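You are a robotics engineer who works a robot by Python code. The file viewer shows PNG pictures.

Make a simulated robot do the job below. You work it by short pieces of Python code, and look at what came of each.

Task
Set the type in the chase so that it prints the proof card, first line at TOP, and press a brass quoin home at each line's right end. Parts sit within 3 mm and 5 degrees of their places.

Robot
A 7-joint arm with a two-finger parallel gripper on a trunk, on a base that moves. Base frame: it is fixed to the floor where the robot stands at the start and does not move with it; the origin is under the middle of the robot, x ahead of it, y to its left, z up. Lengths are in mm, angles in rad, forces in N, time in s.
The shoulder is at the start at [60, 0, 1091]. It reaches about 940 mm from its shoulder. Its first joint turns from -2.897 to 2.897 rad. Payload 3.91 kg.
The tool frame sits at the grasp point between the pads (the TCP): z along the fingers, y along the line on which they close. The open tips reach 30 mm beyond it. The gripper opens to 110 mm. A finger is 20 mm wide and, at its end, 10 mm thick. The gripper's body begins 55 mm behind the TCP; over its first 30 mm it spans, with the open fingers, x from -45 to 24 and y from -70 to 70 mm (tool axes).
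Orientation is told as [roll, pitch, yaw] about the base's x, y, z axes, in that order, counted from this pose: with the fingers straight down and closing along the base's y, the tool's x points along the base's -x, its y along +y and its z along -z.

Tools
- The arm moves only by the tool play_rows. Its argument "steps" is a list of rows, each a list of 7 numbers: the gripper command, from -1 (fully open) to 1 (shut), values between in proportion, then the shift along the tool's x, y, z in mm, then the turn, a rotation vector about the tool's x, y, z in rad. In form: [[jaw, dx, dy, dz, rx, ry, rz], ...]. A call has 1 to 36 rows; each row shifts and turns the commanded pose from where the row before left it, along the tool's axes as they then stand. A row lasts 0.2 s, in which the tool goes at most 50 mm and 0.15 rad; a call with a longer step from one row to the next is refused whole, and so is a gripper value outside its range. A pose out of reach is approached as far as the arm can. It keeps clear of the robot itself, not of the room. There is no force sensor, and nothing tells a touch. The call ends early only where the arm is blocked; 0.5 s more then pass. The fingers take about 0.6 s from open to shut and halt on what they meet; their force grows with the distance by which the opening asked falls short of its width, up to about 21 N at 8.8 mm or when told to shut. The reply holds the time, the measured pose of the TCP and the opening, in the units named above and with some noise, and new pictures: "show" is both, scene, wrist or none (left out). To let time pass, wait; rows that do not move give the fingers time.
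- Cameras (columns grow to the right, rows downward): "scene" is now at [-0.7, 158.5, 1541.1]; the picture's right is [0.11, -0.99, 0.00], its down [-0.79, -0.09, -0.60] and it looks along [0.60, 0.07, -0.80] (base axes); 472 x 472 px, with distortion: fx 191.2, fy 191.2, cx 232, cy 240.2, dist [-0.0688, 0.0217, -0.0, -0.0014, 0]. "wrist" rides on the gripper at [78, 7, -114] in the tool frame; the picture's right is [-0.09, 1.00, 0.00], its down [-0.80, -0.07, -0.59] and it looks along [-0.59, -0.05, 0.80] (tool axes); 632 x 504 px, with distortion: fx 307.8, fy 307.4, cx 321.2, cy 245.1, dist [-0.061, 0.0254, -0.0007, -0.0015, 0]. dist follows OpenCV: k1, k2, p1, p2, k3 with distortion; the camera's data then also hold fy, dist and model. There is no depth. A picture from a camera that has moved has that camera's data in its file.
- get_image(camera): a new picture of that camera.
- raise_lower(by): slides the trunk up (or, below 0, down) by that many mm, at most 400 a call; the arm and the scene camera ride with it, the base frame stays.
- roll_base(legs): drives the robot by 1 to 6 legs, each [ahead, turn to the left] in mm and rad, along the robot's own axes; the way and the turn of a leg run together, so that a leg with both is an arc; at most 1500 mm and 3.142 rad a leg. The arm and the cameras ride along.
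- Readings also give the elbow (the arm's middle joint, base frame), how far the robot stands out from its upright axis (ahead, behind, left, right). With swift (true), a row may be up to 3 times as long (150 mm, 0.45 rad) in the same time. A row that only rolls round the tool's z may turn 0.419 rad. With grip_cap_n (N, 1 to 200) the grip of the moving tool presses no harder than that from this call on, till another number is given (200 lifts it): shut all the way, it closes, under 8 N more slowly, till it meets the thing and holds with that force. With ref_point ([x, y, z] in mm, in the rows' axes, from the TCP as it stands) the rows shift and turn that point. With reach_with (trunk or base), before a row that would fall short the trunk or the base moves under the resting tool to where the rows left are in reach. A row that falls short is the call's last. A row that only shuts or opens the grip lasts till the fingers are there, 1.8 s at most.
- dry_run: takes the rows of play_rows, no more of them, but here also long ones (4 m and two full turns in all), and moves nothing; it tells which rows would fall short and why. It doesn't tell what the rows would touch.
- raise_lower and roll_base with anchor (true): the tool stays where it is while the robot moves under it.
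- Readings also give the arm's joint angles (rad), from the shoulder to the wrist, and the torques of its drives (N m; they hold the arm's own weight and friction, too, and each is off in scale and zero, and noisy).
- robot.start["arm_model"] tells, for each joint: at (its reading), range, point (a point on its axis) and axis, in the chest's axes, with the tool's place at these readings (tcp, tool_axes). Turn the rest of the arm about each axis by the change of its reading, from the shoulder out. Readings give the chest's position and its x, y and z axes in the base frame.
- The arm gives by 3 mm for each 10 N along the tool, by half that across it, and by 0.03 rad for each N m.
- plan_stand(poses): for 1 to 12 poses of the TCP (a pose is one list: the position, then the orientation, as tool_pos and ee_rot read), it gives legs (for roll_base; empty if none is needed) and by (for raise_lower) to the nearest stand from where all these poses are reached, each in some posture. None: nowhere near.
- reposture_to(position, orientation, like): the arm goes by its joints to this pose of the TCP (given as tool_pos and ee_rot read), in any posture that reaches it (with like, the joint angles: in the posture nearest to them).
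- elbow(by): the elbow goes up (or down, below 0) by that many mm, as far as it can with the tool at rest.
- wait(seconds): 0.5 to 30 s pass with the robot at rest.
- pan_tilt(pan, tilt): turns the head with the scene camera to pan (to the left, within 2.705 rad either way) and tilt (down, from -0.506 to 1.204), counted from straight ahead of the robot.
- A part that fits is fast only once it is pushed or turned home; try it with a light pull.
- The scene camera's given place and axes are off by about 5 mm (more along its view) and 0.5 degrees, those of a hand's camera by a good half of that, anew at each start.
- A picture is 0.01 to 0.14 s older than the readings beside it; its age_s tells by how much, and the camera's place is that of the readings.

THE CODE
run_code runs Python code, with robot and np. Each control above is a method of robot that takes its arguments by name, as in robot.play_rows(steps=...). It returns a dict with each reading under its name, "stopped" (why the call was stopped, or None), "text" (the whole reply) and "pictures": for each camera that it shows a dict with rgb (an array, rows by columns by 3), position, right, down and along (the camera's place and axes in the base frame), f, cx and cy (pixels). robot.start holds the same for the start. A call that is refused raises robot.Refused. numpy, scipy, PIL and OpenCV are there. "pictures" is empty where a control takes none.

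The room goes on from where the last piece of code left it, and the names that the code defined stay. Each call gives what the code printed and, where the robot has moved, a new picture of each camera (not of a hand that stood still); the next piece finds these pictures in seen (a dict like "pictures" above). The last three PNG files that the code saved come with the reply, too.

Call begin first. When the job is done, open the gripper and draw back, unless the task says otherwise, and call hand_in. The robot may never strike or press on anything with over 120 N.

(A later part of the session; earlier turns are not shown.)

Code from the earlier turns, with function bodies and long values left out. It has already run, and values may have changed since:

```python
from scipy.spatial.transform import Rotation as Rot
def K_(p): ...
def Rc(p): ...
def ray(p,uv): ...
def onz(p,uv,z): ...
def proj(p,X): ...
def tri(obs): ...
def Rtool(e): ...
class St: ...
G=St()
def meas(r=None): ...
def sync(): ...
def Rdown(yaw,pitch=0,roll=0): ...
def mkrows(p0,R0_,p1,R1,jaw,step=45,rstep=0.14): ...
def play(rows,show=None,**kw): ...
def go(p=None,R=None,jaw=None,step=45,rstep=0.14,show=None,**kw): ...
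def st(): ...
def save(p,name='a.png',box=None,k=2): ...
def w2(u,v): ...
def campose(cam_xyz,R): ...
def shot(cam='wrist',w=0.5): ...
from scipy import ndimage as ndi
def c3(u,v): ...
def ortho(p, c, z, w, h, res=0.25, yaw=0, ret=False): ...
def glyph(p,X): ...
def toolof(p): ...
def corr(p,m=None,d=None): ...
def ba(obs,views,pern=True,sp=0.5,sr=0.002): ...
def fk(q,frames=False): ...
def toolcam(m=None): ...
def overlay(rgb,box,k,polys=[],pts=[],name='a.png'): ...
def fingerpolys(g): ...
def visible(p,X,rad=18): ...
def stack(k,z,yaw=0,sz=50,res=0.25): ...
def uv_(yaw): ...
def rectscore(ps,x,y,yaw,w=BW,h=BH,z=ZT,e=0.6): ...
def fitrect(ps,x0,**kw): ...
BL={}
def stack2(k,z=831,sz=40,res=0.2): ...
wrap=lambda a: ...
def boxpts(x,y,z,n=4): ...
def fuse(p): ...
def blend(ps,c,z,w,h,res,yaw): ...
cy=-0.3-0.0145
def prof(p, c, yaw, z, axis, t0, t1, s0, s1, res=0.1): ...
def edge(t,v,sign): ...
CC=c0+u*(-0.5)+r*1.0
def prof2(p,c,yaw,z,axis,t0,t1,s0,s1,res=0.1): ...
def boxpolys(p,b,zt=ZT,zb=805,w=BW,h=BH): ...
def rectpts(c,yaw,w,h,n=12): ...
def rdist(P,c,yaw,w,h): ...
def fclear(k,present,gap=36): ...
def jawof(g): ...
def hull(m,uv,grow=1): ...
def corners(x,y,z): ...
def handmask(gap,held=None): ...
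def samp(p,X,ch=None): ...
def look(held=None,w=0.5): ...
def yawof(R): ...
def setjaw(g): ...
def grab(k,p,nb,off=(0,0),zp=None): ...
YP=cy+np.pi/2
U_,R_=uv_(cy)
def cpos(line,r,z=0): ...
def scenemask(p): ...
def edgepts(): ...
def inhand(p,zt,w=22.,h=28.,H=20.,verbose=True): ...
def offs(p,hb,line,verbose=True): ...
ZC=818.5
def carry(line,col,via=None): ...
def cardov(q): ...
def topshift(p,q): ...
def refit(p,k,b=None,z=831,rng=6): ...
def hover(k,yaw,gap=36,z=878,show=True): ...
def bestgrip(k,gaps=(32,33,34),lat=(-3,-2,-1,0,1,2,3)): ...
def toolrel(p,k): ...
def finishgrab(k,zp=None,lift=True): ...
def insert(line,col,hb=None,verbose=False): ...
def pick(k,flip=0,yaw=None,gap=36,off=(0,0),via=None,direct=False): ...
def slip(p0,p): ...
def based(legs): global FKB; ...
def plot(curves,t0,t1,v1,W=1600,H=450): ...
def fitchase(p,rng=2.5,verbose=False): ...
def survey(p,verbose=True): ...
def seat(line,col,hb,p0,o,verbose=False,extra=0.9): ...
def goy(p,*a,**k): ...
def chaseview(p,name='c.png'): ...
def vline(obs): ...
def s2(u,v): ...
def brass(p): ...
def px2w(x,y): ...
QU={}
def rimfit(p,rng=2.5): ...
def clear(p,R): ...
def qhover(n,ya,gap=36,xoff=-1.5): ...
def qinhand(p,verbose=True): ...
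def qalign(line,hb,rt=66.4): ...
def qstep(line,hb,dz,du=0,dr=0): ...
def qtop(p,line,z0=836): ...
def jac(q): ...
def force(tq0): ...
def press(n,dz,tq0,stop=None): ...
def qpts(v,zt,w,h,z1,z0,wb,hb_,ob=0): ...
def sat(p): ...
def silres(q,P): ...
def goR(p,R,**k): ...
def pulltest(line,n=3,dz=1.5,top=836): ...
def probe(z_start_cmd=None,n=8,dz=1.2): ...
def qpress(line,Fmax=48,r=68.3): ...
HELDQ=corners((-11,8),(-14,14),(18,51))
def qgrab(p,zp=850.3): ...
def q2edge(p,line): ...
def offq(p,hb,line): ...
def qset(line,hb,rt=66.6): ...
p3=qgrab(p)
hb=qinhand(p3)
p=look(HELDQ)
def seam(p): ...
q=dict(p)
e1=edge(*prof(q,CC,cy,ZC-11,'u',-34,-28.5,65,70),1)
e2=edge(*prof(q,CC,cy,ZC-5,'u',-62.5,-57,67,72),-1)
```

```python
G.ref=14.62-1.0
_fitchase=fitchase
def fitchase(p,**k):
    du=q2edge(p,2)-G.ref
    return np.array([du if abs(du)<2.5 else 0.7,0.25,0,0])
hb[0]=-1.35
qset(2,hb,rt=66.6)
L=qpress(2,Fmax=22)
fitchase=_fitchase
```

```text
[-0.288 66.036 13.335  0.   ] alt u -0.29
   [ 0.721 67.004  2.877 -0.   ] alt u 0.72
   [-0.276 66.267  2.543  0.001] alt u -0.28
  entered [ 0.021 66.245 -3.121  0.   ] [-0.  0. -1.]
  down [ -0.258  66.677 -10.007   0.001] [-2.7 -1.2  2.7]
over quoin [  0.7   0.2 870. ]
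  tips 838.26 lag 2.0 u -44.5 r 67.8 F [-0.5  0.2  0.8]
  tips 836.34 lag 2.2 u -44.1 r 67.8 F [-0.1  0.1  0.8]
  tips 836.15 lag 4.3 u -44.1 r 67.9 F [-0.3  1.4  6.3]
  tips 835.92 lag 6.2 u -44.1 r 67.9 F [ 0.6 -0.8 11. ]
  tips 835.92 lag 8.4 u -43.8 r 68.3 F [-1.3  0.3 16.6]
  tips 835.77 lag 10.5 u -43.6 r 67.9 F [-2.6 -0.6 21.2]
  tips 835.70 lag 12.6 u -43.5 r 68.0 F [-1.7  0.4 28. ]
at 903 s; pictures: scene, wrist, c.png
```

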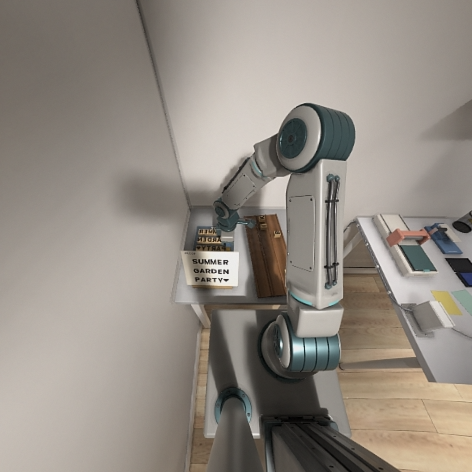

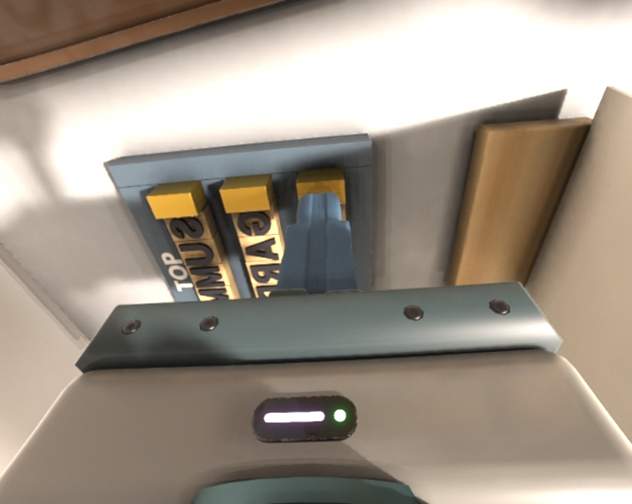

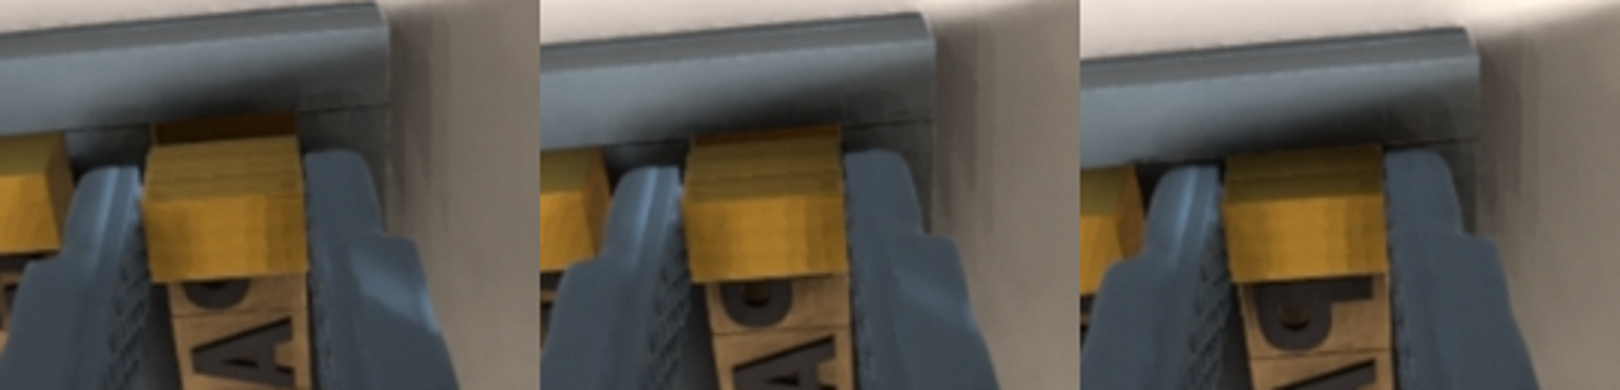

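```python
goy([*G.p[:2],915],jaw=-1.0)
FV=[]
R=Rdown(YP,0.15)
for r_,z in((75,1060),(40,1050)):
    goR(campose(cpos(1,r_,z),R)+U_*0,R,step=25); p=look(); FV.append(p); survey(p)
    for l in range(3):
        c=cpos(l,67); nb,sc=fitrect([brass(p)],[c[0],c[1],cy],w=16,h=28,z=835.8); d=np.r_[nb[:2],0]-c; print('   quoin',l,'u %.1f r %.1f a %.3f'%(d@U_,d@R_,nb[2]-cy))
o=ortho(FV[0],CC,829.5,200,190,0.25,cy)
save(np.hstack([o,o[:,::-1]]),'a.png',k=1)
goR([740,120,960],Rdown(YP)); G.yaw=YP
goy([700,0,990],-0.2); p=look()
for k in('F','B','L','K'):
    X=np.r_[BL[k][:2],831]; uv=proj(p,X)[0]
    if 20<uv[0]<610 and 20<uv[1]<280: nb,sc=refit(p,k); print(k,(nb-BL[k]).round(2),round(sc,2))
goy([620,20,990]); p=look()
for k in('F','B'): nb,sc=refit(p,k); print(k,(nb-BL[k]).round(2),round(sc,2))
```

```text
R3 u0.5 r3.0 a-0.03 s0.80; E2 u0.6 r2.0 a-0.02 s0.82; M2 u-0.1 r2.4 a-0.04 s0.76; M1 u0.0 r1.0 a0.03 s0.72; U u-0.8 r1.6 a0.02 s0.76; S u0.2 r1.4 a-0.02 s0.84; N u1.4 r2.0 a0.00 s0.83; E1 u1.6 r1.4 a0.00 s0.88; D u0.8 r1.6 a0.02 s0.71; R2 u1.6 r1.2 a0.02 s0.79; A1 u0.6 r1.2 a0.03 s0.87; G u1.4 r1.0 a-0.02 s0.85; H u1.7 r3.0 a0.03 s0.76; Y u0.8 r1.6 a0.02 s0.83; T u1.4 r1.8 a0.02 s0.88; R1 u0.8 r2.4 a0.00 s0.78; A2 u2.0 r1.2 a0.00 s0.91; P u1.5 r1.7 a-0.04 s0.80
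   quoin 0 u 0.5 r 0.5 a 0.002
   quoin 1 u 0.7 r 0.5 a -0.000
   quoin 2 u 0.9 r 0.4 a -0.005
  R3 u0.8 r1.6 a-0.03 s0.82; E2 u0.8 r-0.0 a0.00 s0.75; M2 u-0.0 r0.2 a-0.02 s0.83; M1 u0.2 r-0.2 a0.02 s0.74; U u-0.6 r0.2 a0.02 s0.74; S u0.4 r-0.2 a0.02 s0.81; N u1.6 r0.4 a0.00 s0.84; E1 u1.8 r-0.2 a0.00 s0.78; D u1.0 r0.2 a-0.02 s0.61; R2 u1.6 r-0.2 a0.02 s0.79; A1 u0.8 r-0.2 a0.03 s0.85; G u1.6 r-0.4 a0.00 s0.82; H u1.6 r1.2 a0.02 s0.80; Y u1.0 r0.0 a0.00 s0.84; T u1.4 r0.4 a0.02 s0.89; R1 u1.0 r1.0 a-0.02 s0.79; A2 u1.8 r-0.2 a0.00 s0.91; P u1.6 r0.8 a-0.03 s0.82
   quoin 0 u 0.8 r -0.8 a -0.004
   quoin 1 u 0.9 r -0.8 a -0.004
   quoin 2 u 1.0 r -0.8 a -0.001
B [-0.47 -0.32  0.  ] 0.98
L [-0.43 -0.13  0.01] 0.99
K [-0.66 -0.28  0.  ] 0.97
F [-0.93 -0.64  0.  ] 0.93
B [-1.34 -0.55 -0.01] 0.96
at 912 s; pictures: scene, wrist, a.png
```

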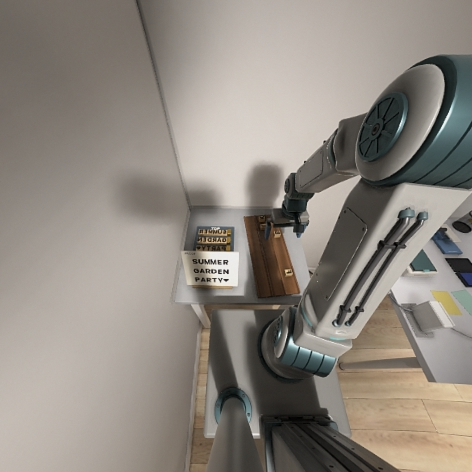

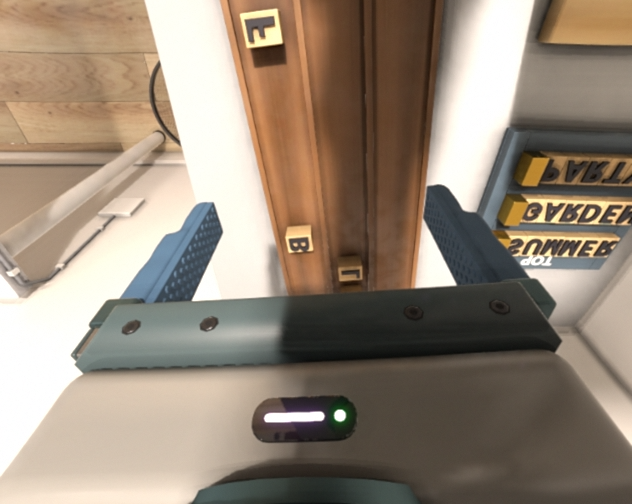

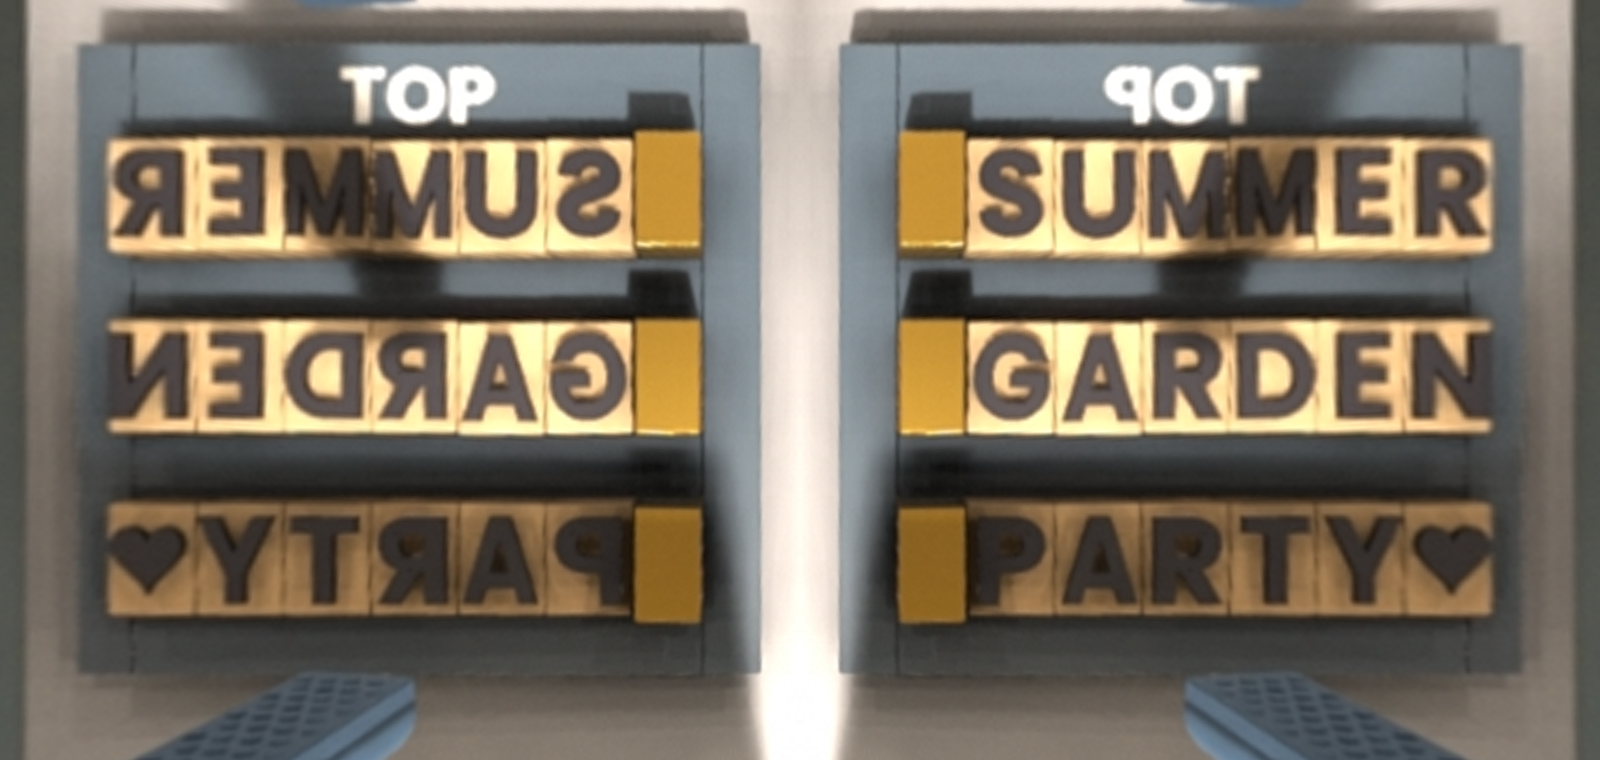

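```python
goy([600,-80,1100],-0.3,jaw=-1.0); G.last=robot.wait(seconds=2); st()
save(shot('scene',0),'a.png',(150,180,330,320),6)
```

```text
t 915.6 pos [ 597.2  -78.6 1101.5] err [-2.8  1.4  1.5] rot [0.0, -0.005, -0.298] rerr [-0.001 -0.005  0.002] gap 109.6 
  q [0.487, 0.115, 0.157, 2.032, -0.017, 0.995, -0.312] tq [0.66, -10.89, 0.62, -8.01, 0.04, -0.12, 0.06] elb [338.7, 100.3, 1464.7]
at 916 s; pictures: scene, wrist, a.png
```

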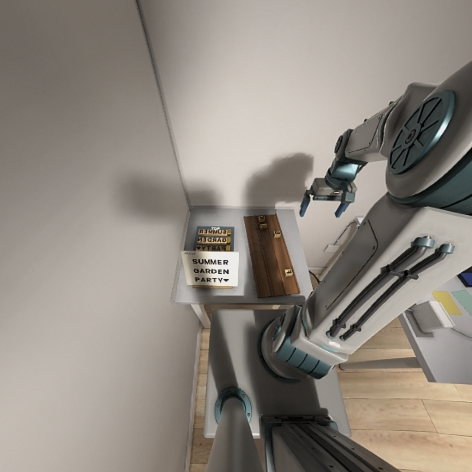

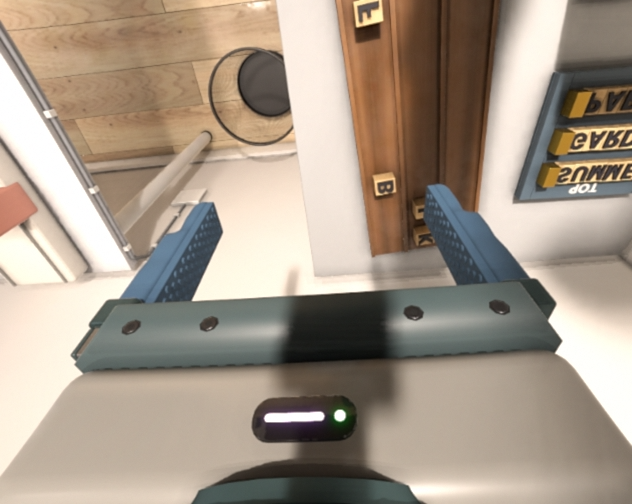

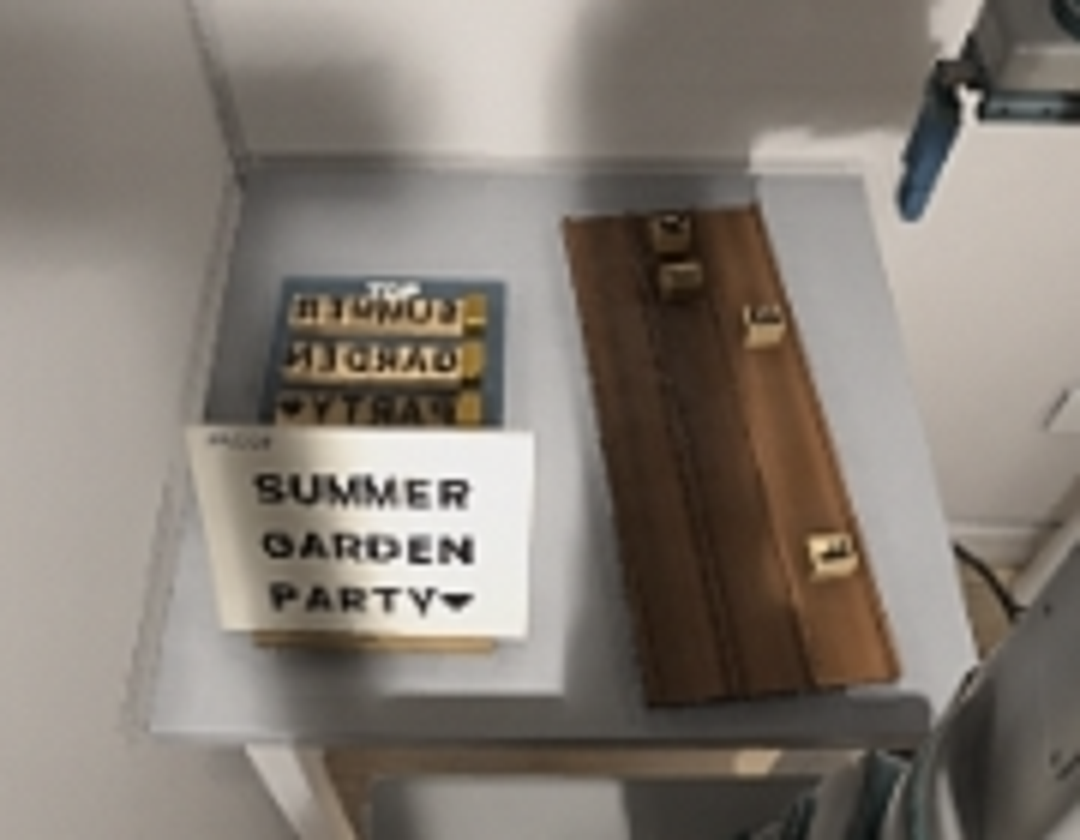

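Request:
hand_in()

```text
Handed in.
```

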